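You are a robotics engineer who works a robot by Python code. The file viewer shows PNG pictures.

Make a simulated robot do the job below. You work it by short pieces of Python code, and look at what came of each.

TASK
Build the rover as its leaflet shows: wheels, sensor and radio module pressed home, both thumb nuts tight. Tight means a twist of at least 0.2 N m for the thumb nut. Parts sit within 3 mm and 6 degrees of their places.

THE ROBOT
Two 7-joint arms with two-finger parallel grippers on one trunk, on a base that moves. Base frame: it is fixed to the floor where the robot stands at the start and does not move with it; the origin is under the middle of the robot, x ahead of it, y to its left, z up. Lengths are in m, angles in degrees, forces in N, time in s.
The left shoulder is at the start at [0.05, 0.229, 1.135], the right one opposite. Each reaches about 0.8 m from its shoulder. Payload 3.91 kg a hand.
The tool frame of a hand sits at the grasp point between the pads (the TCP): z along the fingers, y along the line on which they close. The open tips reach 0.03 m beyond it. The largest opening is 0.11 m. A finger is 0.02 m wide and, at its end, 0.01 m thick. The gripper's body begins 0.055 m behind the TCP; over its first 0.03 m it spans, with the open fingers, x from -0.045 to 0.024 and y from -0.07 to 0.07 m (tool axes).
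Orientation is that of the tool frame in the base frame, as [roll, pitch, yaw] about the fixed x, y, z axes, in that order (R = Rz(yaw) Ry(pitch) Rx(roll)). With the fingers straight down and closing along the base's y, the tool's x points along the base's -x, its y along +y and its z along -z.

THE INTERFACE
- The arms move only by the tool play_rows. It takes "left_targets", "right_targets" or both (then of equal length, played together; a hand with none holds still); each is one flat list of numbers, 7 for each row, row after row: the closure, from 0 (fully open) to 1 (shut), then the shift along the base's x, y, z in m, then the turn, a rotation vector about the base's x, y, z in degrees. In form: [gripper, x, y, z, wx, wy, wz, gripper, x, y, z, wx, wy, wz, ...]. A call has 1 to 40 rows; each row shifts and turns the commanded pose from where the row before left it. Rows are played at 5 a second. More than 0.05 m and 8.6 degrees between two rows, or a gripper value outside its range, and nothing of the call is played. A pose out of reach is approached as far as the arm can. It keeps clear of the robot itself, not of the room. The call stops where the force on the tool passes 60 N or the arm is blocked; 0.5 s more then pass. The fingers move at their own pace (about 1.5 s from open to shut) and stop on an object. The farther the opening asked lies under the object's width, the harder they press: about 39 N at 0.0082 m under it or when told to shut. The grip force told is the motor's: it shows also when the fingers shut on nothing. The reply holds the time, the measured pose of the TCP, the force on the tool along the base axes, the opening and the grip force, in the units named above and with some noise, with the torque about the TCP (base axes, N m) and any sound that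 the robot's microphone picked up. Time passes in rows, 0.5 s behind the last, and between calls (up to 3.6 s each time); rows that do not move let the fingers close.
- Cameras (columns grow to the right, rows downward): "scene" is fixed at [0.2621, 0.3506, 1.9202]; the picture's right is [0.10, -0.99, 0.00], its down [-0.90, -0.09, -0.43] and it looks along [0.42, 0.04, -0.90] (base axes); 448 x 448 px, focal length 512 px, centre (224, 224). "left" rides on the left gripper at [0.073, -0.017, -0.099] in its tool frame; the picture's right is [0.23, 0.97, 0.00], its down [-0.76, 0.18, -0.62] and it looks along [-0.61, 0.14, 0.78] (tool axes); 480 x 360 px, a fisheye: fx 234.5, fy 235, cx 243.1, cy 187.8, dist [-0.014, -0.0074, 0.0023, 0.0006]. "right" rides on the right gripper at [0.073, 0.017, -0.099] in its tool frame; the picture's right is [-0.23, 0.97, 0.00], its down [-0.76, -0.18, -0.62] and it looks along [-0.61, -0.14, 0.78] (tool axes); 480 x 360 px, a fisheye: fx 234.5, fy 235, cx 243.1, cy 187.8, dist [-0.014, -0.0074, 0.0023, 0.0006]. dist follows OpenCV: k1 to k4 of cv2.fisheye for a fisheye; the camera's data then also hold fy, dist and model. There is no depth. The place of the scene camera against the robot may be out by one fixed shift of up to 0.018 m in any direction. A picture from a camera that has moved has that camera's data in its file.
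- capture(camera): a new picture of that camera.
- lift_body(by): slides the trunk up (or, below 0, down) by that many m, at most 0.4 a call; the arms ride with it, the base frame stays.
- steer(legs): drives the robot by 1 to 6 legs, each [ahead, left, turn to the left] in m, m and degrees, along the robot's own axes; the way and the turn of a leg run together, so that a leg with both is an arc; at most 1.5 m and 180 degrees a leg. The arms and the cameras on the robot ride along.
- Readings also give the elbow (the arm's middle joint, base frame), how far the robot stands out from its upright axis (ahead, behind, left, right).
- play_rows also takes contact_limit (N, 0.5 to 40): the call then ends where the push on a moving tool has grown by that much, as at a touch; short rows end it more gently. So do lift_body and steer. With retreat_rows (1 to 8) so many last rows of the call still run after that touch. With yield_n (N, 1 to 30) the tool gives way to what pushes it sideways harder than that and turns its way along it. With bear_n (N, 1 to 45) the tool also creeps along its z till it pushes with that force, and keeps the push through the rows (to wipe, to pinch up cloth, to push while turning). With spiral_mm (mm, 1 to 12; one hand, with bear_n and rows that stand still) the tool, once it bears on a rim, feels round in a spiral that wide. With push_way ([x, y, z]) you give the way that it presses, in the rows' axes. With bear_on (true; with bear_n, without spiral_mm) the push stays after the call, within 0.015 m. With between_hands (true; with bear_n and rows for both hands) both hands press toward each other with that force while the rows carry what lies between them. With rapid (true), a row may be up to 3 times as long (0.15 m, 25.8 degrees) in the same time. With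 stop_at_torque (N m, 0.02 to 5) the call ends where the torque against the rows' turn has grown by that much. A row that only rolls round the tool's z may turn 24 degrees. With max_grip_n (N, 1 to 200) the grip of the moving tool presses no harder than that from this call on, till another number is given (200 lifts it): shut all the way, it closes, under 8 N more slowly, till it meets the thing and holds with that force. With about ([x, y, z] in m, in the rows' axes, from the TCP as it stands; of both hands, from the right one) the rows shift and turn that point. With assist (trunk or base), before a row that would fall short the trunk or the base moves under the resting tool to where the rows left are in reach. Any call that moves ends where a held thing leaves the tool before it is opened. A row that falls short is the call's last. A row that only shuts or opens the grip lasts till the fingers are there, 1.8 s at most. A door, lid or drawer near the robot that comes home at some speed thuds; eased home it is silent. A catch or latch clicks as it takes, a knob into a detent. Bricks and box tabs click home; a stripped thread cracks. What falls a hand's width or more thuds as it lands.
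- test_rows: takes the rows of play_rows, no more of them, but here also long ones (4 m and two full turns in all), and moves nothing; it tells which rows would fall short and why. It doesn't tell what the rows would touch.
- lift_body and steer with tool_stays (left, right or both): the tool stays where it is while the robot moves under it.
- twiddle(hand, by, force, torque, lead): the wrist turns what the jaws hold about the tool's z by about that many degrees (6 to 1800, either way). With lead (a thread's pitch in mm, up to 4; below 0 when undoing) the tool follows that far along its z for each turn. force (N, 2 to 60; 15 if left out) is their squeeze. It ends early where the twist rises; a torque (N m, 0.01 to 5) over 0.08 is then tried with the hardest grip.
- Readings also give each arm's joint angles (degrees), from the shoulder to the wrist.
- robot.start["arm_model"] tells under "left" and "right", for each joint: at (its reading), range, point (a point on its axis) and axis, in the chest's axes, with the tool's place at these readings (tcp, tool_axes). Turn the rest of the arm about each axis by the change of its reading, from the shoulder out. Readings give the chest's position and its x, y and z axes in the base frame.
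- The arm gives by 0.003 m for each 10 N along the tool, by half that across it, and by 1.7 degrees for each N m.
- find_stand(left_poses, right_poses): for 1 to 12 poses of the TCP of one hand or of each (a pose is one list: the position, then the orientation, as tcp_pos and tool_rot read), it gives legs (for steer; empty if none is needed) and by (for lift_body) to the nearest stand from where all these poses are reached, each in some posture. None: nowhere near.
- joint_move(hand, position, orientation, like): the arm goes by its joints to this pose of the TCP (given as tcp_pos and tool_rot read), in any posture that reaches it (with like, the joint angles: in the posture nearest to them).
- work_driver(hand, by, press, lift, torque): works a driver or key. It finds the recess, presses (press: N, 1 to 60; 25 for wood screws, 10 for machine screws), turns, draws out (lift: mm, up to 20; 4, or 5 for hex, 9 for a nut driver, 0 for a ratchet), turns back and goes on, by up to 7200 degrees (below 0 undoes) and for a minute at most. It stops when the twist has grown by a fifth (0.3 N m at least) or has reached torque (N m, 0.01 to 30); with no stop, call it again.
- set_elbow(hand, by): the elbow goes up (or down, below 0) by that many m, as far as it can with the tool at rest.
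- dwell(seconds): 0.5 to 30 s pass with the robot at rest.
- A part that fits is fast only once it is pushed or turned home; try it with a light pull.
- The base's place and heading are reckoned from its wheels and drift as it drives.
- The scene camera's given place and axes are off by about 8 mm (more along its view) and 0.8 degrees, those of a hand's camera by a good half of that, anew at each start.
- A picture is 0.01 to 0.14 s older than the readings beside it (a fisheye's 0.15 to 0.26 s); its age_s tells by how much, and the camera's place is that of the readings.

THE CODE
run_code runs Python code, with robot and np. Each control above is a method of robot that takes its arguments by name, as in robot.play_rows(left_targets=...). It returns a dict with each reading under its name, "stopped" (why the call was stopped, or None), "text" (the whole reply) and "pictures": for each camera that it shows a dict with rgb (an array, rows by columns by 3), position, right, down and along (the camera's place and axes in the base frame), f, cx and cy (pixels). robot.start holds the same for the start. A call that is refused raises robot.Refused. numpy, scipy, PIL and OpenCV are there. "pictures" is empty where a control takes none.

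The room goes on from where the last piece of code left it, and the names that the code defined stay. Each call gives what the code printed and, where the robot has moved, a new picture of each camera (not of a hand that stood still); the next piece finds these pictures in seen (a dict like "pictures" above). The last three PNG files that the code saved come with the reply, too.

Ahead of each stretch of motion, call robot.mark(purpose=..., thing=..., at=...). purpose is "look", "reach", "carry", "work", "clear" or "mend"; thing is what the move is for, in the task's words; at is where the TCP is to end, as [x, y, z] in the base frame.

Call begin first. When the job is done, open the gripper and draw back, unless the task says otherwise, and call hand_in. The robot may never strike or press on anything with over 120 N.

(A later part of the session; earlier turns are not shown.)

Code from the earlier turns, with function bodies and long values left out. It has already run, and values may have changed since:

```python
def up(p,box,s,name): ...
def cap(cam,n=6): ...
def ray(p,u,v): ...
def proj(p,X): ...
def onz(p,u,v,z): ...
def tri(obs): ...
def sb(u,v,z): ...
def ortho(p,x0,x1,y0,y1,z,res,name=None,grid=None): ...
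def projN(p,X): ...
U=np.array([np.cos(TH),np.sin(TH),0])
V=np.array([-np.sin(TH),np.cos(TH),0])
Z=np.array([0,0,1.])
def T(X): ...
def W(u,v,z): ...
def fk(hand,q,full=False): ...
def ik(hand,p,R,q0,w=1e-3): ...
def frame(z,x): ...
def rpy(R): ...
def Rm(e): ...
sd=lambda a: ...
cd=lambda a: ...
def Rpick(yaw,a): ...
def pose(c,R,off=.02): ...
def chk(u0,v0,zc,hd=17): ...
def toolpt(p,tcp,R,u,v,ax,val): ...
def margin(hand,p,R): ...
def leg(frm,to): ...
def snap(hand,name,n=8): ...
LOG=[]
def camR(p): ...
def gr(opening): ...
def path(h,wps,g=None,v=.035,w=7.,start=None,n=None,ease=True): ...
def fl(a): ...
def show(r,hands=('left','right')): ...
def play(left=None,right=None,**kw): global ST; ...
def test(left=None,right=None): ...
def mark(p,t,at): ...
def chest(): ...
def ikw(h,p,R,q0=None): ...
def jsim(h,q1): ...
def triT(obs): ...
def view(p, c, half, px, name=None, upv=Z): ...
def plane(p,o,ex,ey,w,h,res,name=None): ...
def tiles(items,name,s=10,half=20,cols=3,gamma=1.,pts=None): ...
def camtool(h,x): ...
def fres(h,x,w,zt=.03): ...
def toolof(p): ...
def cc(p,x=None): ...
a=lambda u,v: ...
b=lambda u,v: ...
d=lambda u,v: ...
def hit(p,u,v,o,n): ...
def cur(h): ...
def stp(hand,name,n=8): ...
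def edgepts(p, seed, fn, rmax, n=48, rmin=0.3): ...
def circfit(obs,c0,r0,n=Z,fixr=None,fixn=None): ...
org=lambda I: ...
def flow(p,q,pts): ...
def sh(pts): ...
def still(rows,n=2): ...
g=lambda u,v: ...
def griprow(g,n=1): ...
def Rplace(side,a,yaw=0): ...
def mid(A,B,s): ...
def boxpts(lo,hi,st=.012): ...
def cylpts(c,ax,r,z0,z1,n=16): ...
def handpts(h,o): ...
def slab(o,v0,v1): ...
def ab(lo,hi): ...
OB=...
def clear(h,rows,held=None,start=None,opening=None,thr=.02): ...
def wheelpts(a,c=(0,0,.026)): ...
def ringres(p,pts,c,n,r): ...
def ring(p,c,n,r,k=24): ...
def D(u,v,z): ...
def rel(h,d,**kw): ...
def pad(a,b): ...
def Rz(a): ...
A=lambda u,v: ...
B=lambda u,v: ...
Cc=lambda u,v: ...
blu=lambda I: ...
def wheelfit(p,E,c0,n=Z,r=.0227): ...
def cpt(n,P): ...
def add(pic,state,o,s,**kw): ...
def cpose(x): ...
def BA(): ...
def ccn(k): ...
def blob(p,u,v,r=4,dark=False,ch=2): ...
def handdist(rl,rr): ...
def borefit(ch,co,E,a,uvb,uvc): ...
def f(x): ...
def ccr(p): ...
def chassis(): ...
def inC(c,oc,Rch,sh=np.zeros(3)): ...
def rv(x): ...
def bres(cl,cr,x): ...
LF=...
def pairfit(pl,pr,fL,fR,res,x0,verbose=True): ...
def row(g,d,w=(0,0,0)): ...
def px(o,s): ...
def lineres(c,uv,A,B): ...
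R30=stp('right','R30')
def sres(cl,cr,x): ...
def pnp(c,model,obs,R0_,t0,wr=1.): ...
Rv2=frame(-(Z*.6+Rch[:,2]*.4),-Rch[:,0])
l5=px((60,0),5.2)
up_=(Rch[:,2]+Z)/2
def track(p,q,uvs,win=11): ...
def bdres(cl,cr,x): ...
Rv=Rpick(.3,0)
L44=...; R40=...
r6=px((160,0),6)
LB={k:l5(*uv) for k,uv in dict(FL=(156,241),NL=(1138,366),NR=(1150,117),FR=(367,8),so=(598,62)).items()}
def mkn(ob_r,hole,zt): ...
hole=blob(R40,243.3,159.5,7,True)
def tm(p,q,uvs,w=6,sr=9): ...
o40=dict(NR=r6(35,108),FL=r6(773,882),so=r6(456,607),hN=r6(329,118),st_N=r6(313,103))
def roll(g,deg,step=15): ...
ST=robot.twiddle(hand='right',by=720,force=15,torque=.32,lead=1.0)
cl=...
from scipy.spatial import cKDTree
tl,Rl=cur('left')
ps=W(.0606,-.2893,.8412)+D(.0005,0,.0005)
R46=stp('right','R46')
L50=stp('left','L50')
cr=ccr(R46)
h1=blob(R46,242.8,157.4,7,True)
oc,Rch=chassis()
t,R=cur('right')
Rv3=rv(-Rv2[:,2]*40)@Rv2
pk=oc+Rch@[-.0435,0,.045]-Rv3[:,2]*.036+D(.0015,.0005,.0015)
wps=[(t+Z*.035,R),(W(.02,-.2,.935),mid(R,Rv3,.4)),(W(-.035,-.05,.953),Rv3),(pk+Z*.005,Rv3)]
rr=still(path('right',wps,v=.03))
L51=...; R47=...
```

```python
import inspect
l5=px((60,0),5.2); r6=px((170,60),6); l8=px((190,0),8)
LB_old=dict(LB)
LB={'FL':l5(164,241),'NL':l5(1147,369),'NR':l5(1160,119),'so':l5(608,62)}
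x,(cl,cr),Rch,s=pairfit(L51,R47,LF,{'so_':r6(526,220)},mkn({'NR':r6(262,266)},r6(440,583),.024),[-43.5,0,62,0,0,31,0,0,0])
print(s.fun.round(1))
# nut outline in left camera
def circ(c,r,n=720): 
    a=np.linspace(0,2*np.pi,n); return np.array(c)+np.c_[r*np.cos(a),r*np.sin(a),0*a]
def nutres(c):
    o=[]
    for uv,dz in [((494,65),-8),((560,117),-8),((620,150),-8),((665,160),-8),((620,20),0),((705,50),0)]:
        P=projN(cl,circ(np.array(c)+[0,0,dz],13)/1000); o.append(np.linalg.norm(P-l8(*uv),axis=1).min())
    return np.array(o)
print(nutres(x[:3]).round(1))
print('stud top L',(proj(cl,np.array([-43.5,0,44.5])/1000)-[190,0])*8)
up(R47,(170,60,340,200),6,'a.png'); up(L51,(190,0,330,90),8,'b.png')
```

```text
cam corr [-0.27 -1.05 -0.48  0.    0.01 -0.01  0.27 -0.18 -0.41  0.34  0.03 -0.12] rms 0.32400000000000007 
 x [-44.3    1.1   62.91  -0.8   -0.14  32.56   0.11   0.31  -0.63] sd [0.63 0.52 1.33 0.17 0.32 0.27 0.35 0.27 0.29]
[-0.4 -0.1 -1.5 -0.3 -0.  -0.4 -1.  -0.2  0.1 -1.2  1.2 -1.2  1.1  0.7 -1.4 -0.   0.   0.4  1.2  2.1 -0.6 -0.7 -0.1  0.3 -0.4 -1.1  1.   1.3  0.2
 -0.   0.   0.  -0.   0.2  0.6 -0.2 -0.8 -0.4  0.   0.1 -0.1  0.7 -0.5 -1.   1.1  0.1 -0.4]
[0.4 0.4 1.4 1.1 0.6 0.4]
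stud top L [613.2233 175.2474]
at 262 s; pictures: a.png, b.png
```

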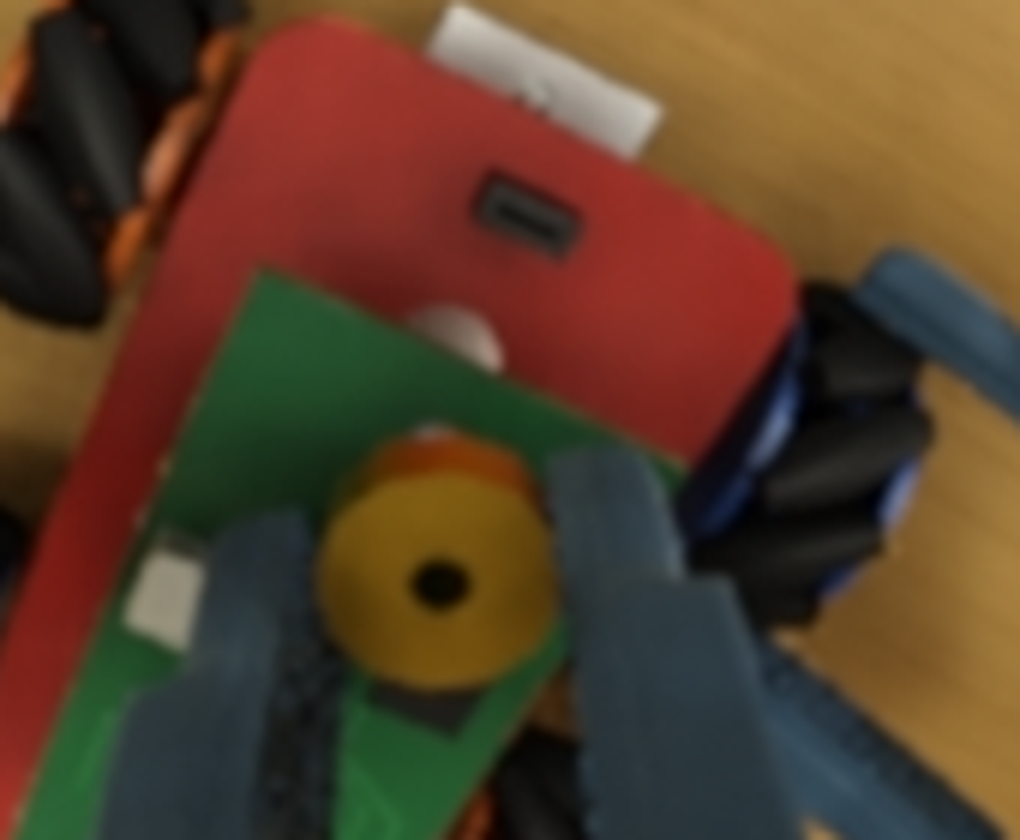

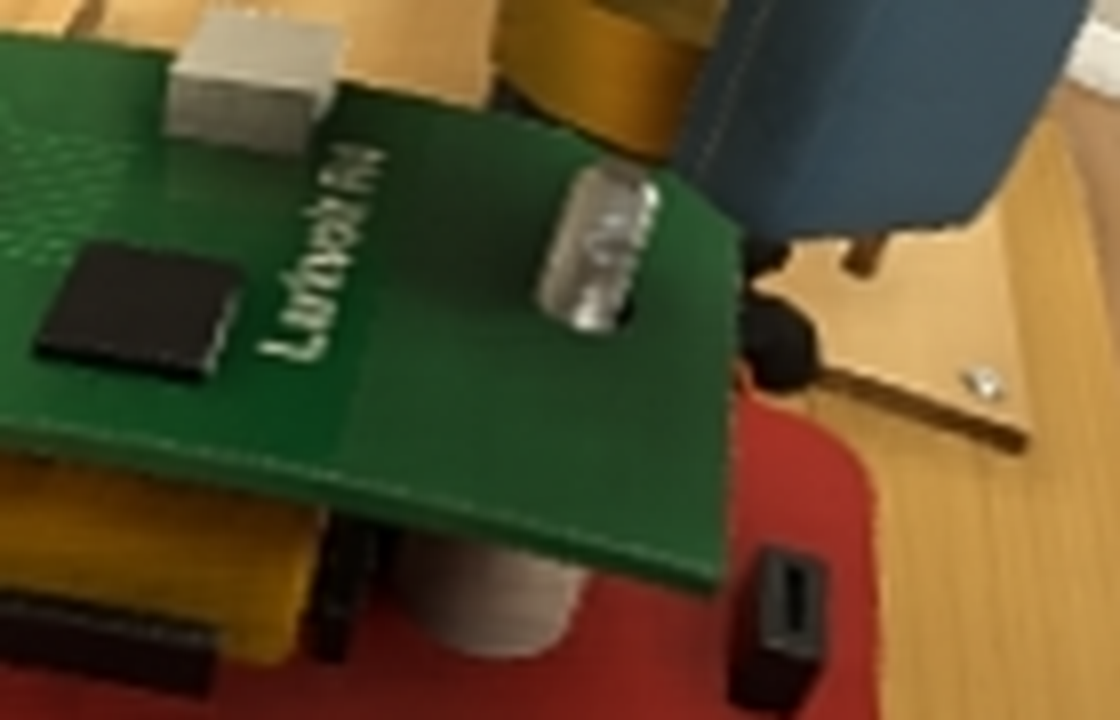

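```python
def mkn2(ob_r,hole,zt,outl):
    base=mkn(ob_r,hole,zt)
    def f(cl,cr,x):
        o=[]
        for uv,dz in outl:
            c=np.array(x[:3])+[0,0,dz]; P=projN(cl,circ(c,13,1440)/1000); d=np.linalg.norm(P-uv,axis=1); i=d.argmin()
            tg=P[(i+1)%1439]-P[i-1]; nn=np.array([tg[1],-tg[0]])/np.linalg.norm(tg); o.append((P[i]-uv)@nn*.6)
        return np.r_[base(cl,cr,x),o]
    return f
outl=[(l8(*uv),dz) for uv,dz in [((494,65),-8),((560,117),-8),((620,150),-8),((665,160),-8),((620,20),0),((705,50),0)]]
x,(cl,cr),Rch,s=pairfit(L51,R47,LF,{'so_':r6(526,218)},mkn2({'NR':r6(262,266)},r6(440,583),.024,outl),[-43.5,0,62,0,0,31,0,0,0])
print(s.fun.round(1))
print('tool axis in chassis',cr['R'][:,2], 'tcp',cr['t']*1000)
print('nut in tool',cr['R'].T@(x[:3]/1000-cr['t'])*1000)
print(up_, Rch[:,2])
```

```text
cam corr [-0.18 -0.89 -0.63  0.01  0.04 -0.01  0.28 -0.19 -0.41  0.36  0.02 -0.11] rms 0.35200000000000004 
 x [-44.36   1.29  62.83  -0.78  -0.08  32.6    0.11   0.36  -0.7 ] sd [0.37 0.44 0.27 0.17 0.31 0.27 0.35 0.26 0.28]
[-0.6  0.4 -1.5 -0.2  0.  -0.4 -0.9 -0.2  0.2 -1.1  1.2 -1.2  1.1  0.7 -1.3 -0.   0.1  0.4  1.2  2.2 -0.7 -0.7 -0.1  0.3 -0.3 -1.1  0.9  1.3  0.1
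 -0.2  0.3 -0.3 -0.1  0.2  0.7 -0.8  0.3  1.8  1.2 -1.3 -1.  -0.1 -0.7 -0.5  0.1  0.3 -0.1  0.7 -0.5 -1.   1.2  0.1 -0.4]
tool axis in chassis [ 0.0034 -0.0091 -1.    ] tcp [-43.742    2.5326  86.736 ]
nut in tool [ 1.1939 -0.3362 23.9131]
[ 0.0044 -0.0042  1.    ] [ 0.0115 -0.0138  0.9998]
at 262 s; pictures: none, as the robot has not moved
```

```python
d=Rch@np.array([.0009,-.0013,-.004])
play(right=still(np.array([row(1,d/2)]*2),2))
R48=stp('right','R48'); L52=stp('left','L52')
up(R48,(170,60,340,200),6,'a.png'); up(L52,(190,0,330,90),8,'b.png')
```

```text
t 263.3 stopped: None
  > right joints allow a turn about the tool's z of: [300.0, -40.0]
  right uvz [-0.0374 -0.0108  0.9354] rot [179.7, 0.1, -122.5] F [ 0.1 -0.3 -0.3] Q [ 0.    0.01 -0.02] open 0.0247 grip 19.1 
    q [91.3, -9.8, -92.4, 86.4, -88.4, 87.0, -124.0] elb [-0.02 -0.31  1.14]
R48 tool by camera [-0.0363 -0.0128  0.9374] [ 179.58    0.06 -122.41] diff [ 0.4 -2.2 -2. ]
L52 tool by camera [-0.0455  0.0699  0.8516] [178.73 -56.84 -71.05] diff [-1.4 -0.5  0.6]
at 263 s; pictures: scene, right, a.png, b.png
```

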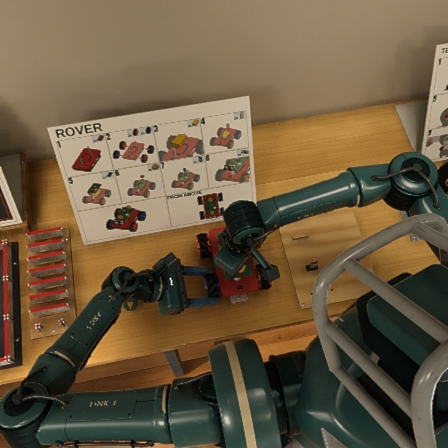

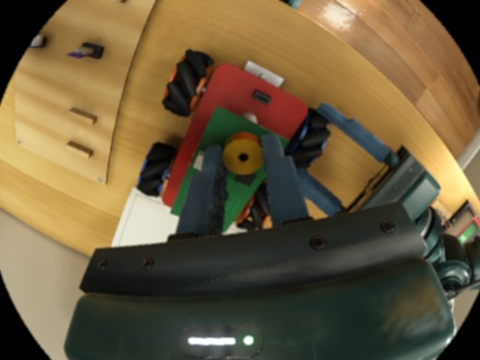

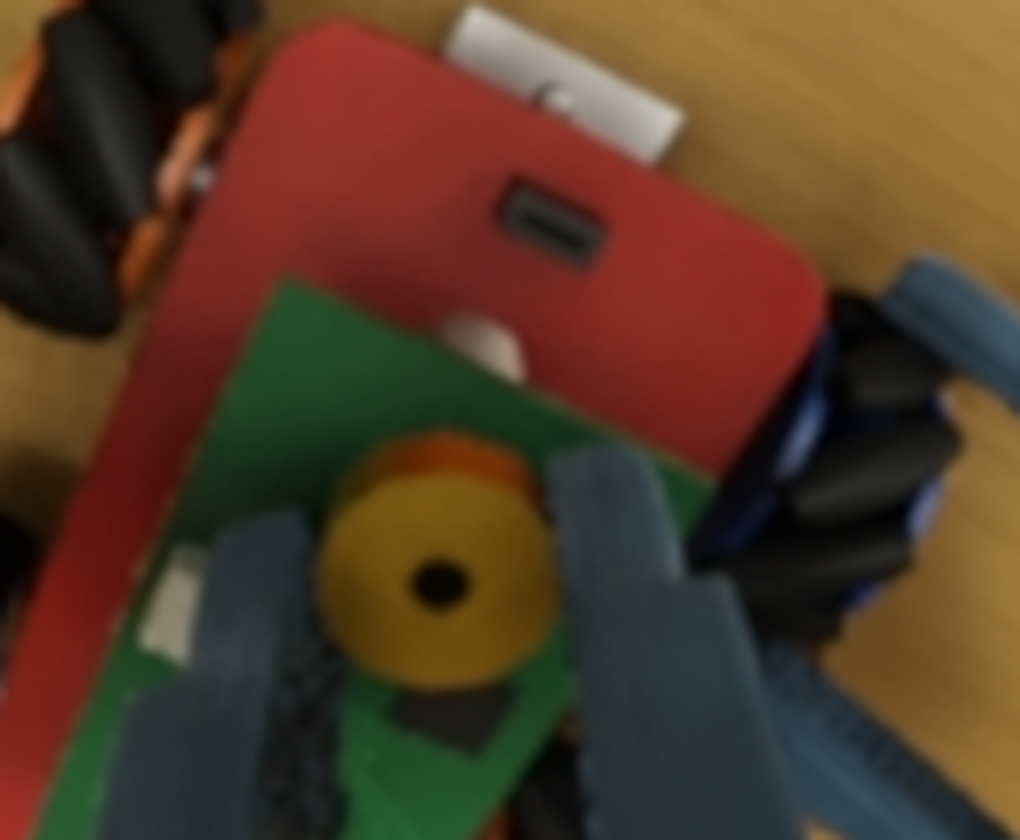

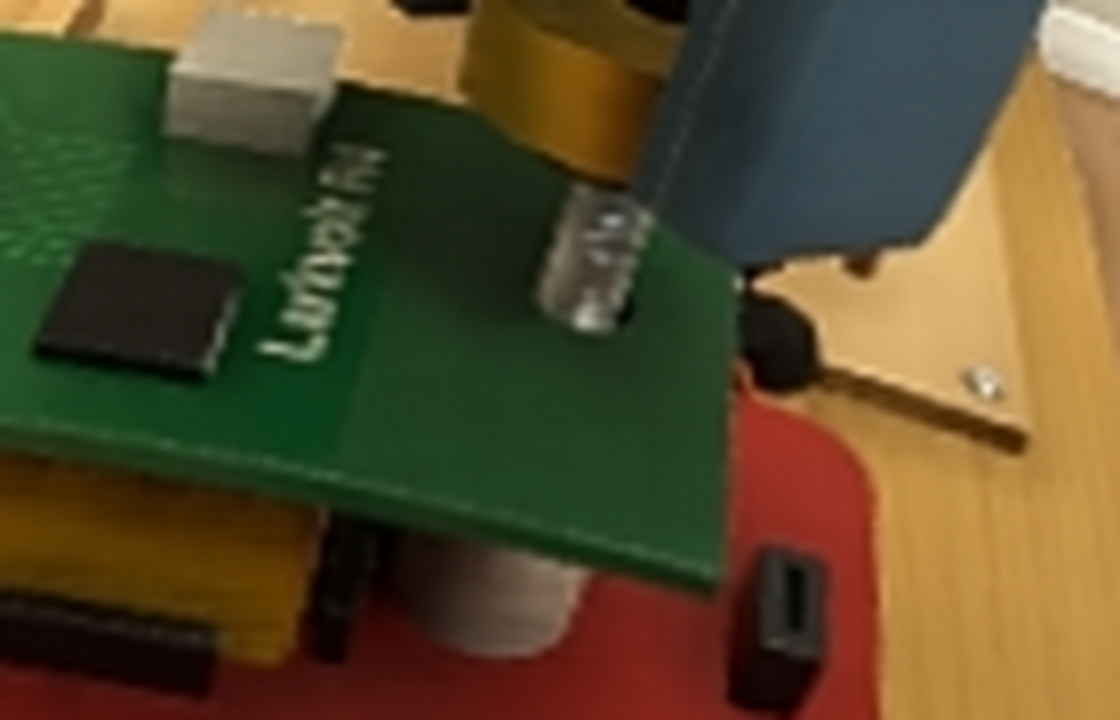

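```python
outl=[(l8(*uv),dz) for uv,dz in [((460,88),-8),((525,143),-8),((585,176),-8),((625,187),-8),((585,46),0),((670,75),0)]]
x,(cl,cr),Rch,s=pairfit(L52,R48,LF,{'so_':r6(551,226)},mkn2({'NR':r6(284,276)},r6(440,583),.024,outl),[-43.5,0,59,0,0,31,0,0,0])
print(s.fun.round(1)); print('tcp',cr['t']*1000)
```

```text
cam corr [-0.91 -0.27 -1.48  0.01  0.06  0.    0.28 -0.18 -0.4   0.36  0.01 -0.1 ] rms 0.384 
 x [-42.88  -1.22  58.93  -0.76  -0.06  32.62   0.09   0.36  -0.69] sd [0.36 0.42 0.28 0.17 0.31 0.27 0.35 0.26 0.28]
[-0.6  0.5 -1.5 -0.2  0.1 -0.4 -0.9 -0.2  0.2 -1.1  1.2 -1.2  1.1  0.7 -1.3 -0.   0.1  0.4  1.3  2.2 -0.8 -0.7 -0.2  0.3 -0.3 -1.2  0.8  1.2  0.2
 -0.4  0.3 -0.2  0.1  0.2  0.7 -0.7  0.5  2.   1.9 -1.9 -1.5 -0.7 -0.2 -1.1  0.1  0.4  0.   0.7 -0.5 -1.   1.2  0.  -0.3]
tcp [-42.3838  -0.0081  83.0109]
at 263 s; pictures: none, as the robot has not moved
```

```python
d=Rch@np.array([-.0005,.0010,-.001])
play(right=still(np.array([row(1,d)]),2))
R49=stp('right','R49'); L53=stp('left','L53')
up(R49,(170,60,340,200),6,'a.png'); up(L53,(190,0,330,90),8,'b.png')
print(tm(R48,R49,[r6(551,226),r6(284,276)]))
```

```text
t 264.0 stopped: None
  > right joints allow a turn about the tool's z of: [300.0, -40.0]
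  right uvz [-0.0381 -0.0118  0.9357] rot [179.7, 0.1, -122.5] F [-0.7 -0.4  0.6] Q [ 0.04 -0.02 -0.01] open 0.0247 grip 18.8 
    q [91.3, -10.0, -92.5, 86.2, -88.4, 87.0, -123.9] elb [-0.02 -0.31  1.14]
R49 tool by camera [-0.0379 -0.0118  0.937 ] [ 179.57    0.11 -122.44] diff [-0.2 -0.2 -1.3]
L53 tool by camera [-0.0455  0.0699  0.8516] [178.73 -56.84 -71.05] diff [-1.4 -0.5  0.6]
Traceback (most recent call last):
  File "code111", line 5, in <module>
    print(tm(R48,R49,[r6(551,226),r6(284,276)]))
          ~~^^^^^^^^^^^^^^^^^^^^^^^^^^^^^^^^^^^
  File "code98", line 7, in tm
    for k,uv in uvs.items():
                ^^^^^^^^^
AttributeError: 'list' object has no attribute 'items'
at 264 s; pictures: scene, a.png, b.png
```

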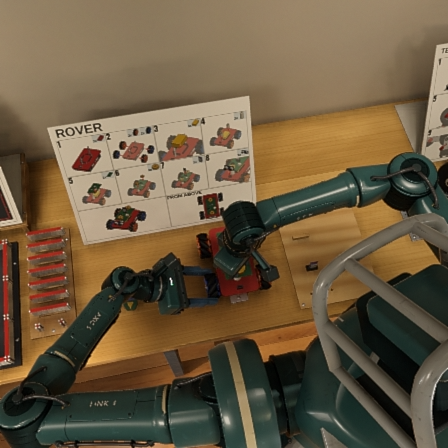

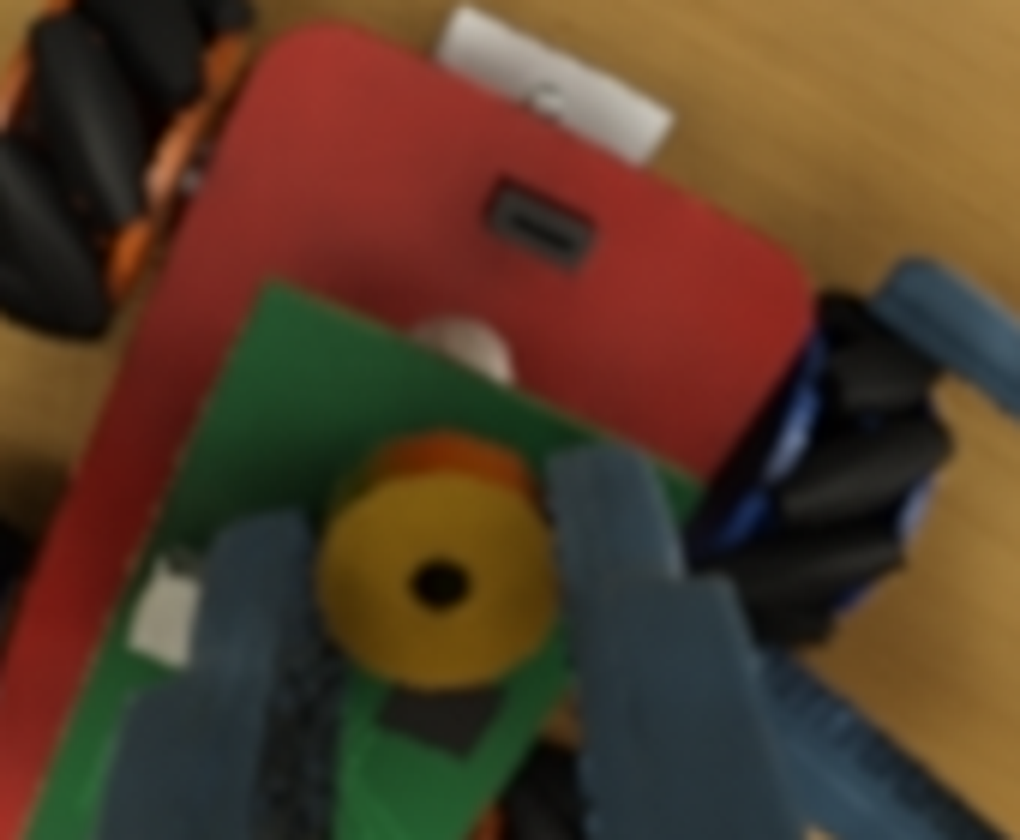

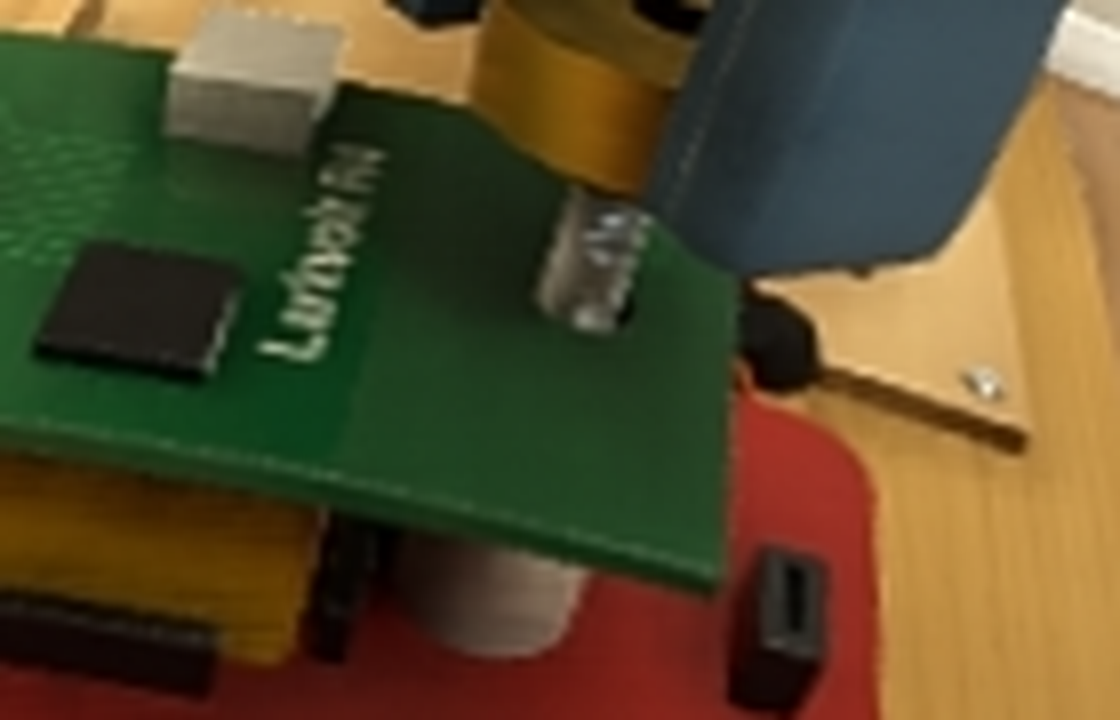

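```python
outl=[(l8(*uv),dz) for uv,dz in [((468,100),-8),((535,156),-8),((595,187),-8),((635,197),-8),((597,60),0),((680,88),0)]]
x,(cl,cr),Rch,s=pairfit(L53,R49,LF,{'so_':r6(540,228)},mkn2({'NR':r6(271,281)},r6(440,583),.024,outl),[-43.5,0,59,0,0,31,0,0,0])
print('tcp',cr['t']*1000)
if np.hypot(x[0]+43.5,x[1])<.7:
    t,R=cur('right'); mark('work','thumb nut',t-Z*.011)
    play(right=griprow(1,12),bear_n=4)
    R50=stp('right','R50'); L54=stp('left','L54')
    up(R50,(170,60,340,200),6,'a.png'); up(L54,(190,0,330,90),8,'b.png')
```

```text
cam corr [-0.3  -0.34 -1.33  0.    0.05  0.02  0.28 -0.17 -0.39  0.36  0.   -0.09] rms 0.36800000000000005 
 x [-43.74  -0.17  58.7   -0.74  -0.05  32.64   0.06   0.36  -0.68] sd [0.35 0.42 0.28 0.17 0.31 0.27 0.35 0.26 0.28]
tcp [-43.3313   1.0182  82.8201]
t 266.6 stopped: None
  > right joints allow a turn about the tool's z of: [290.0, -40.0]
  right uvz [-0.0369 -0.0102  0.9334] rot [179.4, 0.5, -122.4] F [1.1 2.  4.2] Q [ 0.1  -0.03  0.  ] open 0.0247 grip 19.1 
    q [91.1, -9.9, -92.6, 86.4, -88.7, 86.5, -123.8] elb [-0.02 -0.31  1.14]
R50 tool by camera [-0.0368 -0.01    0.9339] [ 179.39    0.34 -122.42] diff [-0.2  0.  -0.5]
L54 tool by camera [-0.0456  0.07    0.8516] [178.73 -56.84 -71.03] diff [-1.4 -0.5  0.6]
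at 267 s; pictures: scene, a.png, b.png
```

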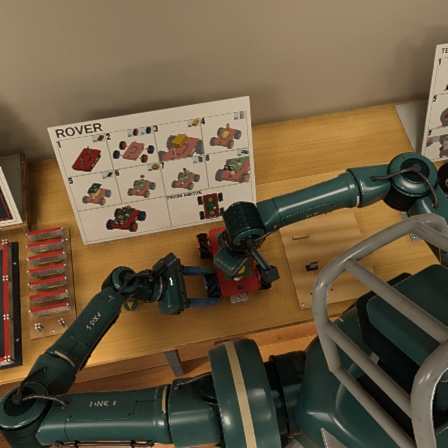

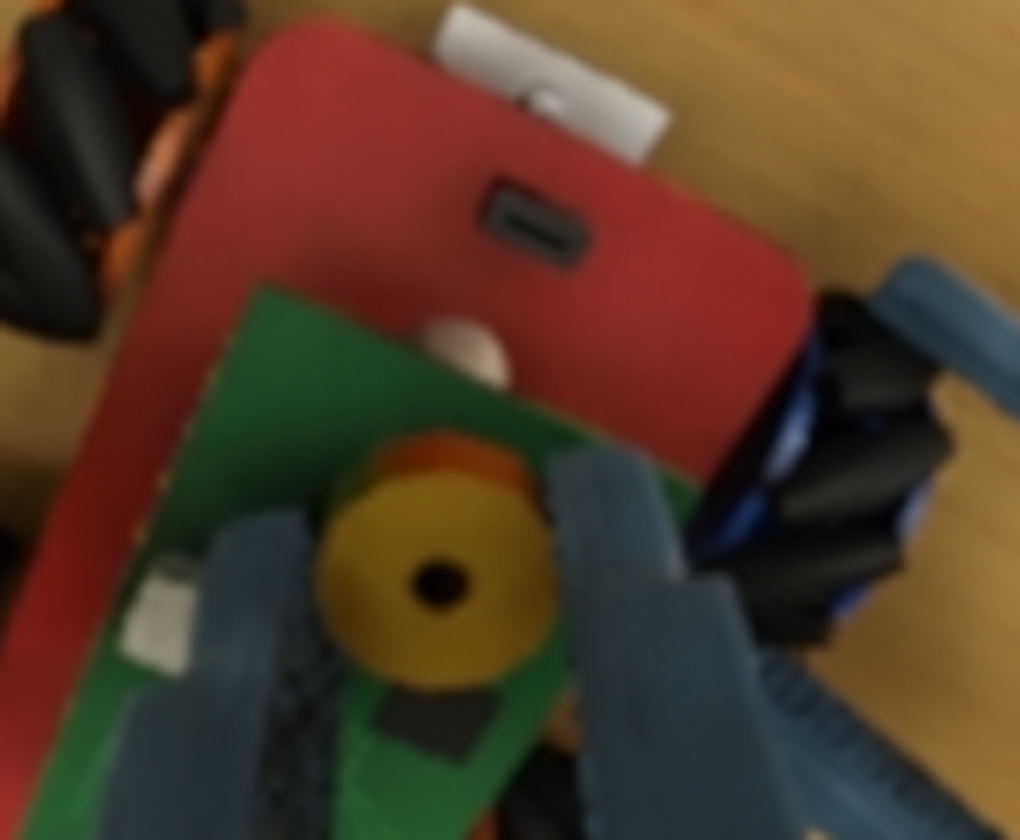

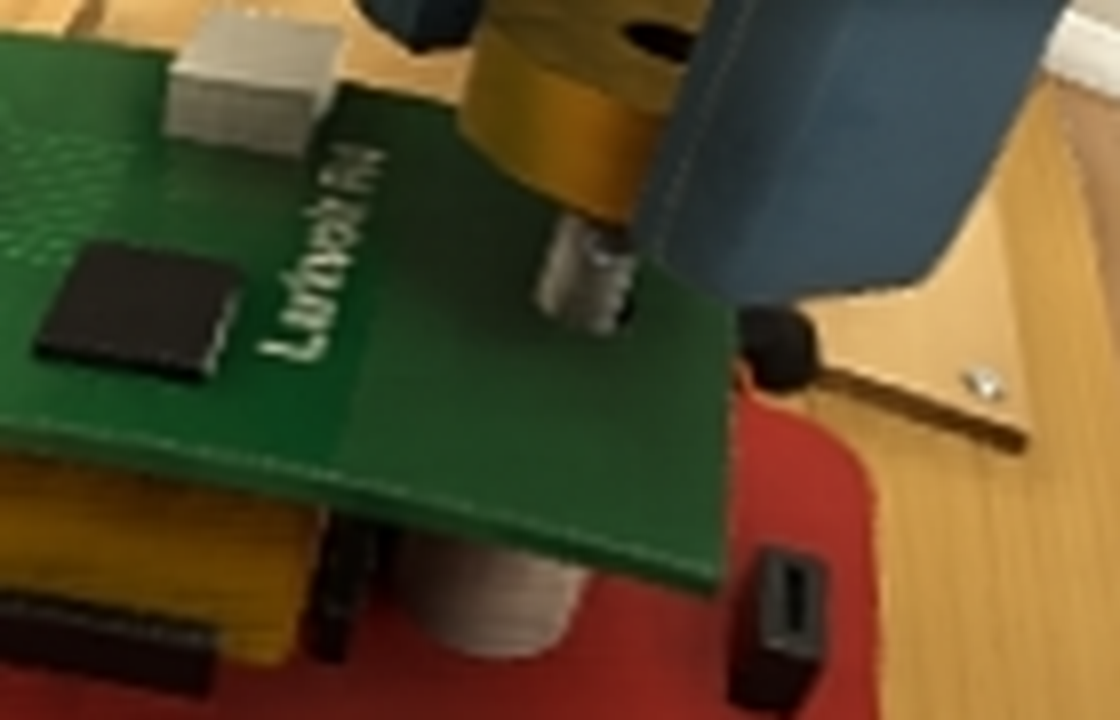

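```python
outl=[(l8(*uv),dz) for uv,dz in [((460,125),-8),((520,182),-8),((580,214),-8),((625,228),-8),((583,86),0),((668,114),0)]]
x,(cl,cr),Rch,s=pairfit(L54,R50,LF,{'so_':r6(535,226)},mkn2({'NR':r6(261,284)},r6(440,583),.024,outl),[-43.5,0,56,0,0,31,0,0,0])
print('tcp',cr['t']*1000)
print('hole in L',(proj(cl,x[:3]/1000)-[190,0])*8)
for r in LOG[-14:]:
    print(r['time'],T(r['right_tcp_pos']),r['right_tool_rot'],np.round([np.array(r['right_wrist_force'])@a for a in (U,V,Z)],1),r['right_opening'])
```

```text
cam corr [-1.18 -1.25 -0.6  -0.01  0.07  0.02  0.3  -0.17 -0.39  0.37 -0.   -0.08] rms 0.40800000000000003 
 x [-43.7    0.57  56.69  -0.7   -0.    32.69   0.03   0.38  -0.68] sd [0.34 0.42 0.28 0.17 0.31 0.27 0.35 0.26 0.28]
tcp [-43.0354   1.7771  80.3682]
hole in L [662.0735  45.3345]
178.7 [ 0.1107 -0.2846  0.8409] [-179.9, -0.4, -162.5] [-0.8 -0.2 -0.5] 0.0439
180.4 [ 0.1122 -0.2881  0.8389] [-179.9, -0.4, -162.4] [ 0.2 -0.5  0. ] 0.0253
183.7 [ 0.0459 -0.0121  0.9358] [179.7, 0.3, -162.9] [ 0.8 -0.5 -0.4] 0.0253
184.4 [ 0.049  -0.0104  0.9339] [179.7, 0.3, -162.9] [ 0.2 -0.2 -0.5] 0.0253
186.8 [ 0.0493 -0.0108  0.9218] [-179.9, 0.4, -112.9] [-0.3  0.3  4.5] 0.0248
188.6 [ 0.0487 -0.012   0.923 ] [179.7, 0.2, 157.3] [ 0.4 -1.7  3.5] 0.0245
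226.7 [ 0.0497 -0.011   0.9183] [-179.8, -0.8, -22.8] [-0.5  0.6 -0.5] 0.0395
252.8 [ 0.049  -0.011   0.9172] [179.6, 0.1, 91.4] [0.7 0.3 0.2] 0.0393
257.3 [ 0.0617 -0.2892  0.8407] [-179.8, -0.1, -162.9] [-0.5 -0.5 -0.4] 0.0446
259.1 [ 0.0617 -0.2891  0.8408] [-179.8, -0.1, -162.9] [-1.  -0.5 -0.2] 0.0247
262.4 [-0.0391 -0.0106  0.9393] [179.7, 0.1, -122.5] [-0.2 -0.2 -0.7] 0.0247
263.3 [-0.0374 -0.0108  0.9354] [179.7, 0.1, -122.5] [ 0.1 -0.3 -0.3] 0.0247
264.0 [-0.0381 -0.0118  0.9357] [179.7, 0.1, -122.5] [-0.7 -0.4  0.6] 0.0247
266.6 [-0.0369 -0.0102  0.9334] [179.4, 0.5, -122.4] [1.1 2.  4.2] 0.0247
at 267 s; pictures: none, as the robot has not moved
```

```python
t,R=cur('right'); az=R[:,2]
rows=np.array([row(1,Rch@np.array([0,-.0004,0])/8,-az*3.75)]*8); rows=still(rows,4)
play(right=rows,bear_n=4,about=fl(R@np.array([.0012,-.0003,.036])))
R51=stp('right','R51'); L55=stp('left','L55')
up(R51,(170,60,340,200),6,'a.png'); up(L55,(190,0,330,90),8,'b.png')
```

```text
t 269.2 stopped: None
  > right joints allow a turn about the tool's z of: [330.0, -10.0]
  right uvz [-0.0389 -0.0109  0.9266] rot [179.8, 0.5, -92.5] F [1.8 2.6 3.9] Q [ 0.06 -0.02 -0.03] open 0.0247 grip 18.6 
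    q [90.4, -10.2, -93.4, 86.2, -89.5, 86.1, -153.6] elb [-0.02 -0.31  1.13]
R51 tool by camera [-0.0371 -0.011   0.927 ] [179.82   0.52 -92.49] diff [-0.5 -1.7 -0.4]
L55 tool by camera [-0.0457  0.0696  0.8515] [178.72 -56.9  -71.01] diff [-0.3 -1.   1.6]
at 269 s; pictures: scene, right, a.png, b.png
```

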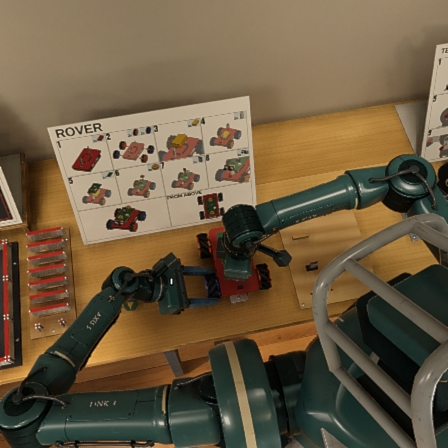

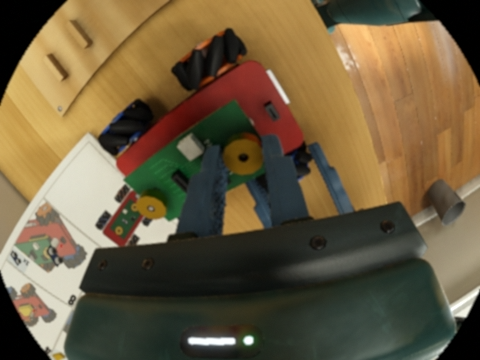

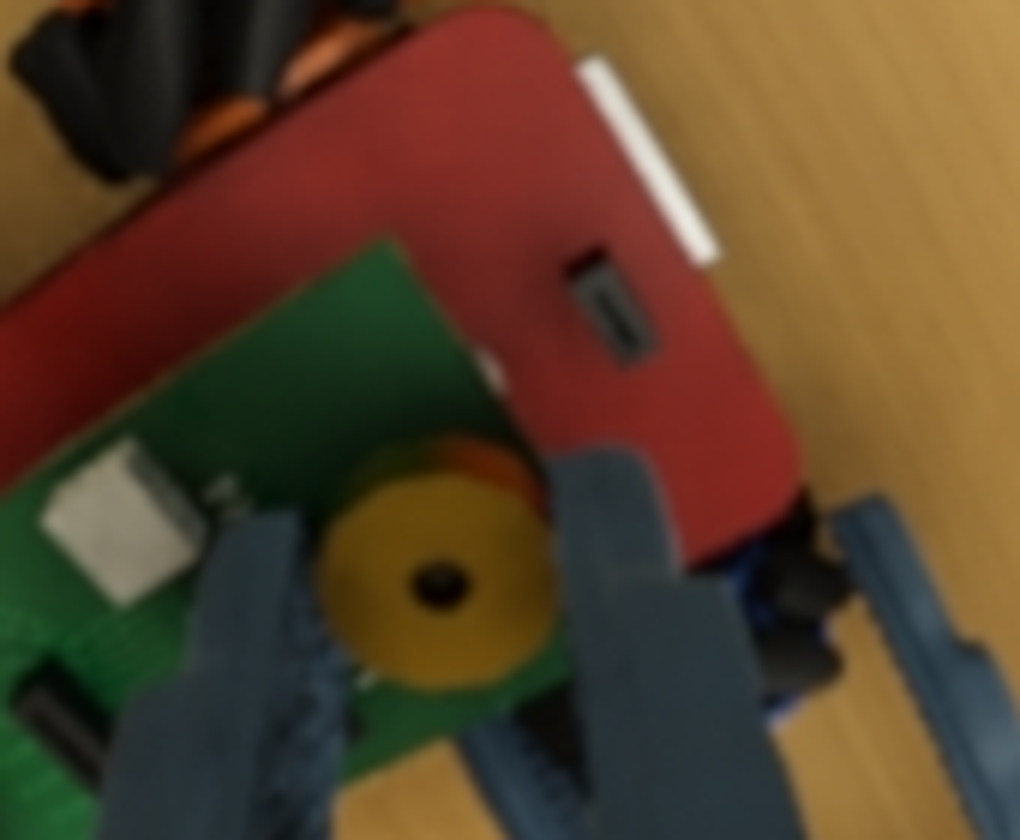

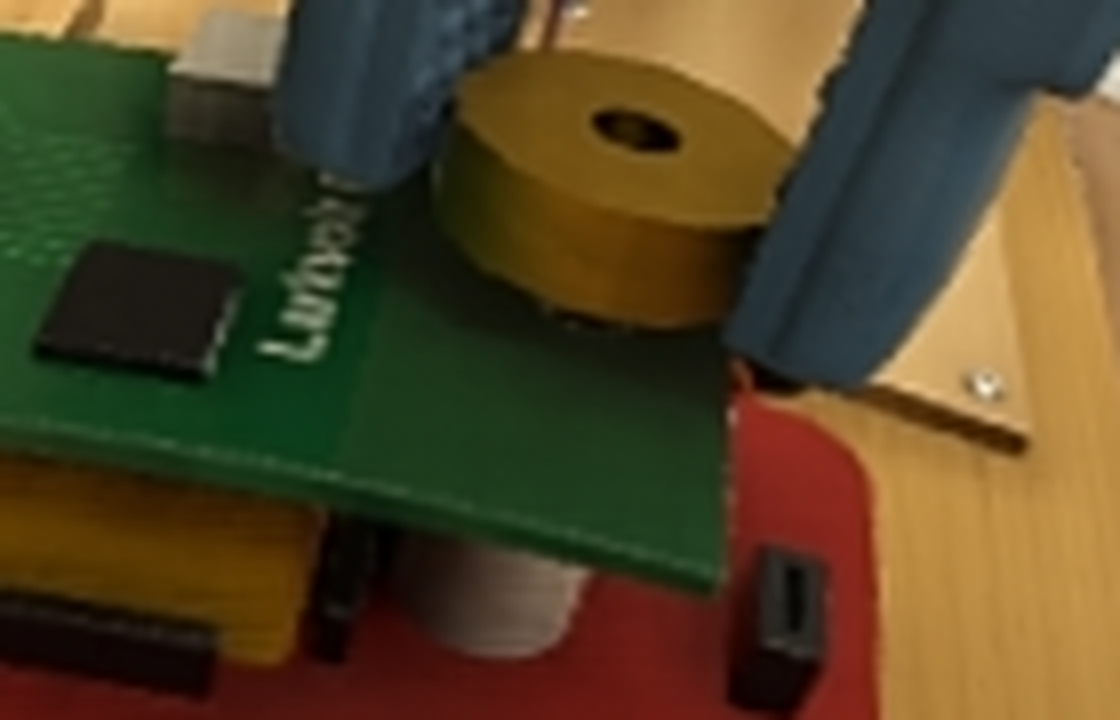

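```python
outl=[(l8(*uv),dz) for uv,dz in [((436,205),-8),((480,267),-8),((560,308),-8),((660,328),-8),((715,323),-8),((540,178),0),((650,220),0),((740,229),0),((455,100),0),((540,48),0),((680,74),0),((770,125),0)]]
LB2=dict(LB); LBf=dict(LB); LB={k:v for k,v in LB.items() if k!='NR'}
x,(cl,cr),Rch,s=pairfit(L55,R51,LF,{'so_':r6(614,312)},mkn2({'NR':r6(391,236)},r6(440,584),.024,outl),[-43.5,0,50,0,0,31,0,0,0])
LB=LBf
print('tcp',cr['t']*1000, 'axis',cr['R'][:,2]); print('nut in tool',cr['R'].T@(x[:3]/1000-cr['t'])*1000)
print('hole in L',(proj(cl,x[:3]/1000)-[190,0])*8)
print(s.fun.round(1))
for r in LOG[-9:-7]: print(r['text'][:600]); print()
```

```text
cam corr [-1.71  0.57 -0.91  0.03  0.06 -0.03  0.28 -0.17 -0.43  0.25  0.02 -0.12] rms 0.34800000000000003 
 x [-43.91   1.38  49.18  -0.78  -0.22  32.7   -0.18   0.37  -0.6 ] sd [0.25 0.39 0.26 0.18 0.31 0.29 0.43 0.28 0.3 ]
tcp [-43.923    2.5268  73.1373] axis [ 0.0083 -0.0045 -1.    ]
nut in tool [ 1.0366 -0.1771 23.963 ]
hole in L [635.1706 134.5928]
[-0.4 -0.1 -1.5 -0.3  0.  -0.3 -1.  -0.1  0.2 -1.2  1.2 -1.3  1.1  0.7 -1.3  0.   0.1  0.4  1.2  2.2 -0.5 -0.5 -0.  -0.   0.9  0.8 -0.4  0.4  1.1
 -0.4 -0.1 -0.4  0.7 -1.   1.1  1.6  1.4  0.7 -1.5 -0.7 -0.6 -0.9  0.6  0.3 -0.2 -1.3  0.4 -0.7  0.2  0.4 -0.2  0.7 -0.4 -1.1  0.8  0.1 -0.4]
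time: 226.7
left_tcp_pos: [0.6076, 0.4253, 0.8531]
left_tool_rot: [178.9, -56.9, -71.2]
left_wrist_force: [-0.1, -0.3, -0.1]
left_mean force: [-0.07, 0.45, 0.18]
left_torque: [-0.06, 0.08, -0.05]
left_opening: 0.0583
left_grasp_force: 38.6
left_joint angles: [39.9, 80.3, -70.3, 113.3, -44.1, 48.0, -92.8]
left_elbow: [0.2957, 0.643, 1.0867]
right_tcp_pos: [0.7227, 0.376, 0.9183]
right_tool_rot: [-179.8, -0.8, -22.8]
right_wrist_force: [-0.6, 0.4, -0.5]
right_mean force: [0.02, -0.24, 0.05]
right_torque: [0.0, -0.01, -0.01]
right_opening: 0.0395
right_grasp_force: 0.1
right_joint angles: [90.2, 

time: 252.8
left_tcp_pos: [0.6076, 0.4252, 0.8531]
left_tool_rot: [178.9, -56.9, -71.1]
left_wrist_force: [0.8, 0.4, -0.6]
left_mean force: [0.25, 0.08, 0.28]
left_torque: [-0.06, 0.13, -0.03]
left_opening: 0.0583
left_grasp_force: 38.8
left_joint angles: [39.9, 80.3, -70.3, 113.3, -44.1, 48.0, -92.8]
left_elbow: [0.2957, 0.643, 1.0867]
right_tcp_pos: [0.7221, 0.3758, 0.9172]
right_tool_rot: [179.6, 0.1, 91.4]
right_wrist_force: [0.6, 0.5, 0.2]
right_mean force: [-0.34, 0.29, -0.05]
right_torque: [-0.06, -0.01, -0.01]
right_opening: 0.0393
right_grasp_force: 0.0
right_joint angles: [90.2, -12.
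at 269 s; pictures: none, as the robot has not moved
```

```python
t,R=cur('right'); az=R[:,2]
rows=roll(1,120,12); rows[:3,1:4]+=D(.0005,.0007,0)/3; rows=still(rows,2)
play(right=rows,bear_n=4,about=fl(R@np.array([.0011,-.0002,.030])))
R52=stp('right','R52'); L56=stp('left','L56')
up(R52,(170,60,340,200),6,'a.png'); up(L56,(190,0,330,90),8,'b.png')
```

```text
t 271.9 stopped: None
  > right joints allow a turn about the tool's z of: [210.0, -130.0]
  right uvz [-0.0387 -0.0131  0.9267] rot [179.7, -0.7, 147.5] F [-1.1 -0.8  5.4] Q [0.01 0.05 0.01] open 0.0244 grip 19.0 
    q [90.8, -9.8, -93.8, 86.5, -88.8, 85.4, -33.7] elb [-0.02 -0.31  1.14]
R52 tool by camera [-0.038  -0.0115  0.9252] [179.74  -0.68 147.33] diff [0.8 1.7 1.6]
L56 tool by camera [-0.0457  0.0697  0.8515] [178.71 -56.88 -71.  ] diff [-0.3 -0.9  1.6]
at 272 s; pictures: scene, right, a.png, b.png
```

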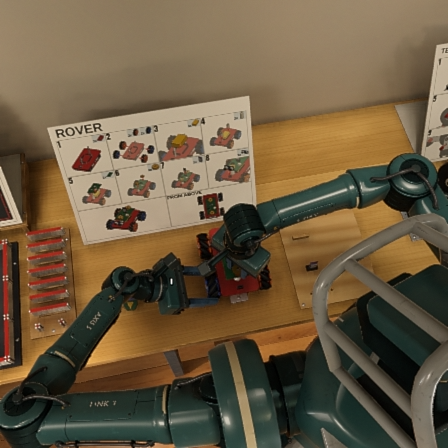

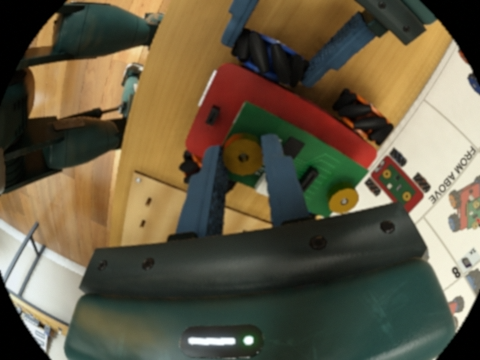

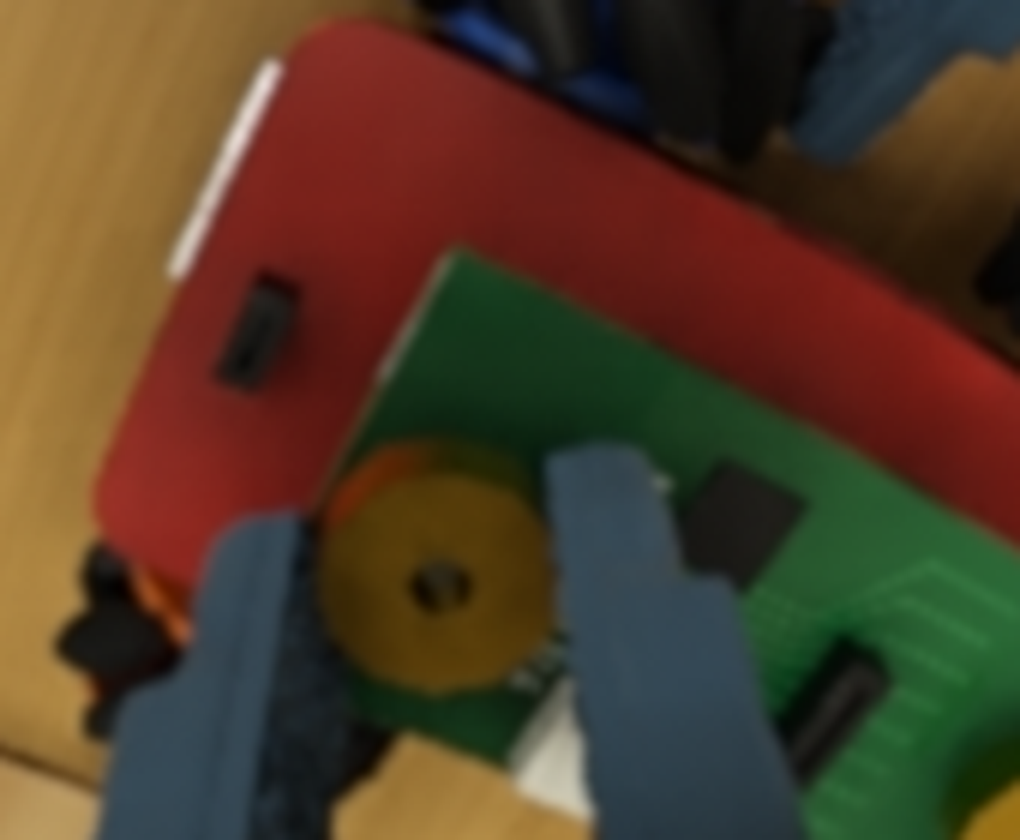

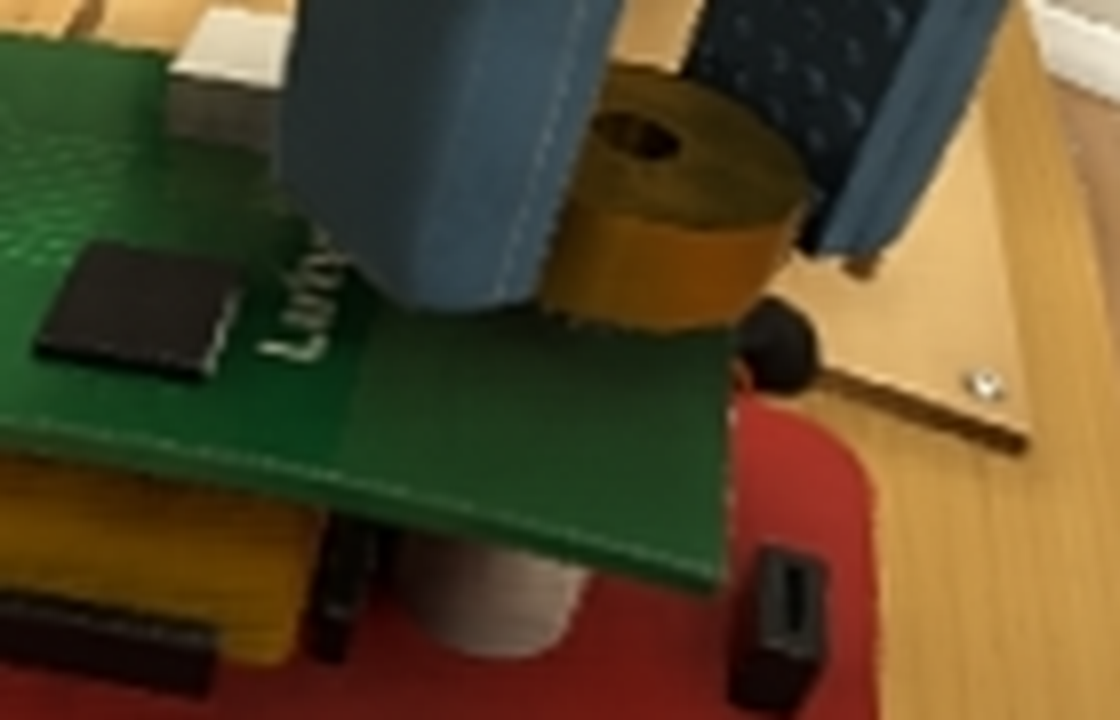

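```python
t,R=cur('right'); az=R[:,2]
g=gr(.035)
rows=roll(g,-110,16); rows[:,1:4]+=(R@np.array([.0011,-.0002,0]))/len(rows)
rows=still(np.vstack([griprow(g,1),rows]),2)
play(right=rows,max_grip_n=200)
R53=stp('right','R53'); L57=stp('left','L57')
up(R53,(170,60,340,200),6,'a.png'); up(L57,(190,0,330,90),8,'b.png')
```

```text
t 274.7 stopped: None
  > right joints allow a turn about the tool's z of: [320.0, -20.0]
  right uvz [-0.0376 -0.0116  0.9232] rot [179.1, 0.6, -102.4] F [-2.7 -0.1  0.7] Q [-0.05  0.08 -0.03] open 0.0342 grip 0.2 
    q [90.2, -9.7, -93.8, 86.7, -89.2, 85.3, -143.9] elb [-0.02 -0.31  1.13]
R53 tool by camera [-0.0384 -0.0115  0.9238] [ 179.13    0.49 -102.35] diff [ 0.3  0.7 -0.6]
L57 tool by camera [-0.0431  0.0726  0.8512] [178.55 -56.85 -69.86] diff [-0.1 -0.   1.4]
at 275 s; pictures: scene, right, left, a.png, b.png
```

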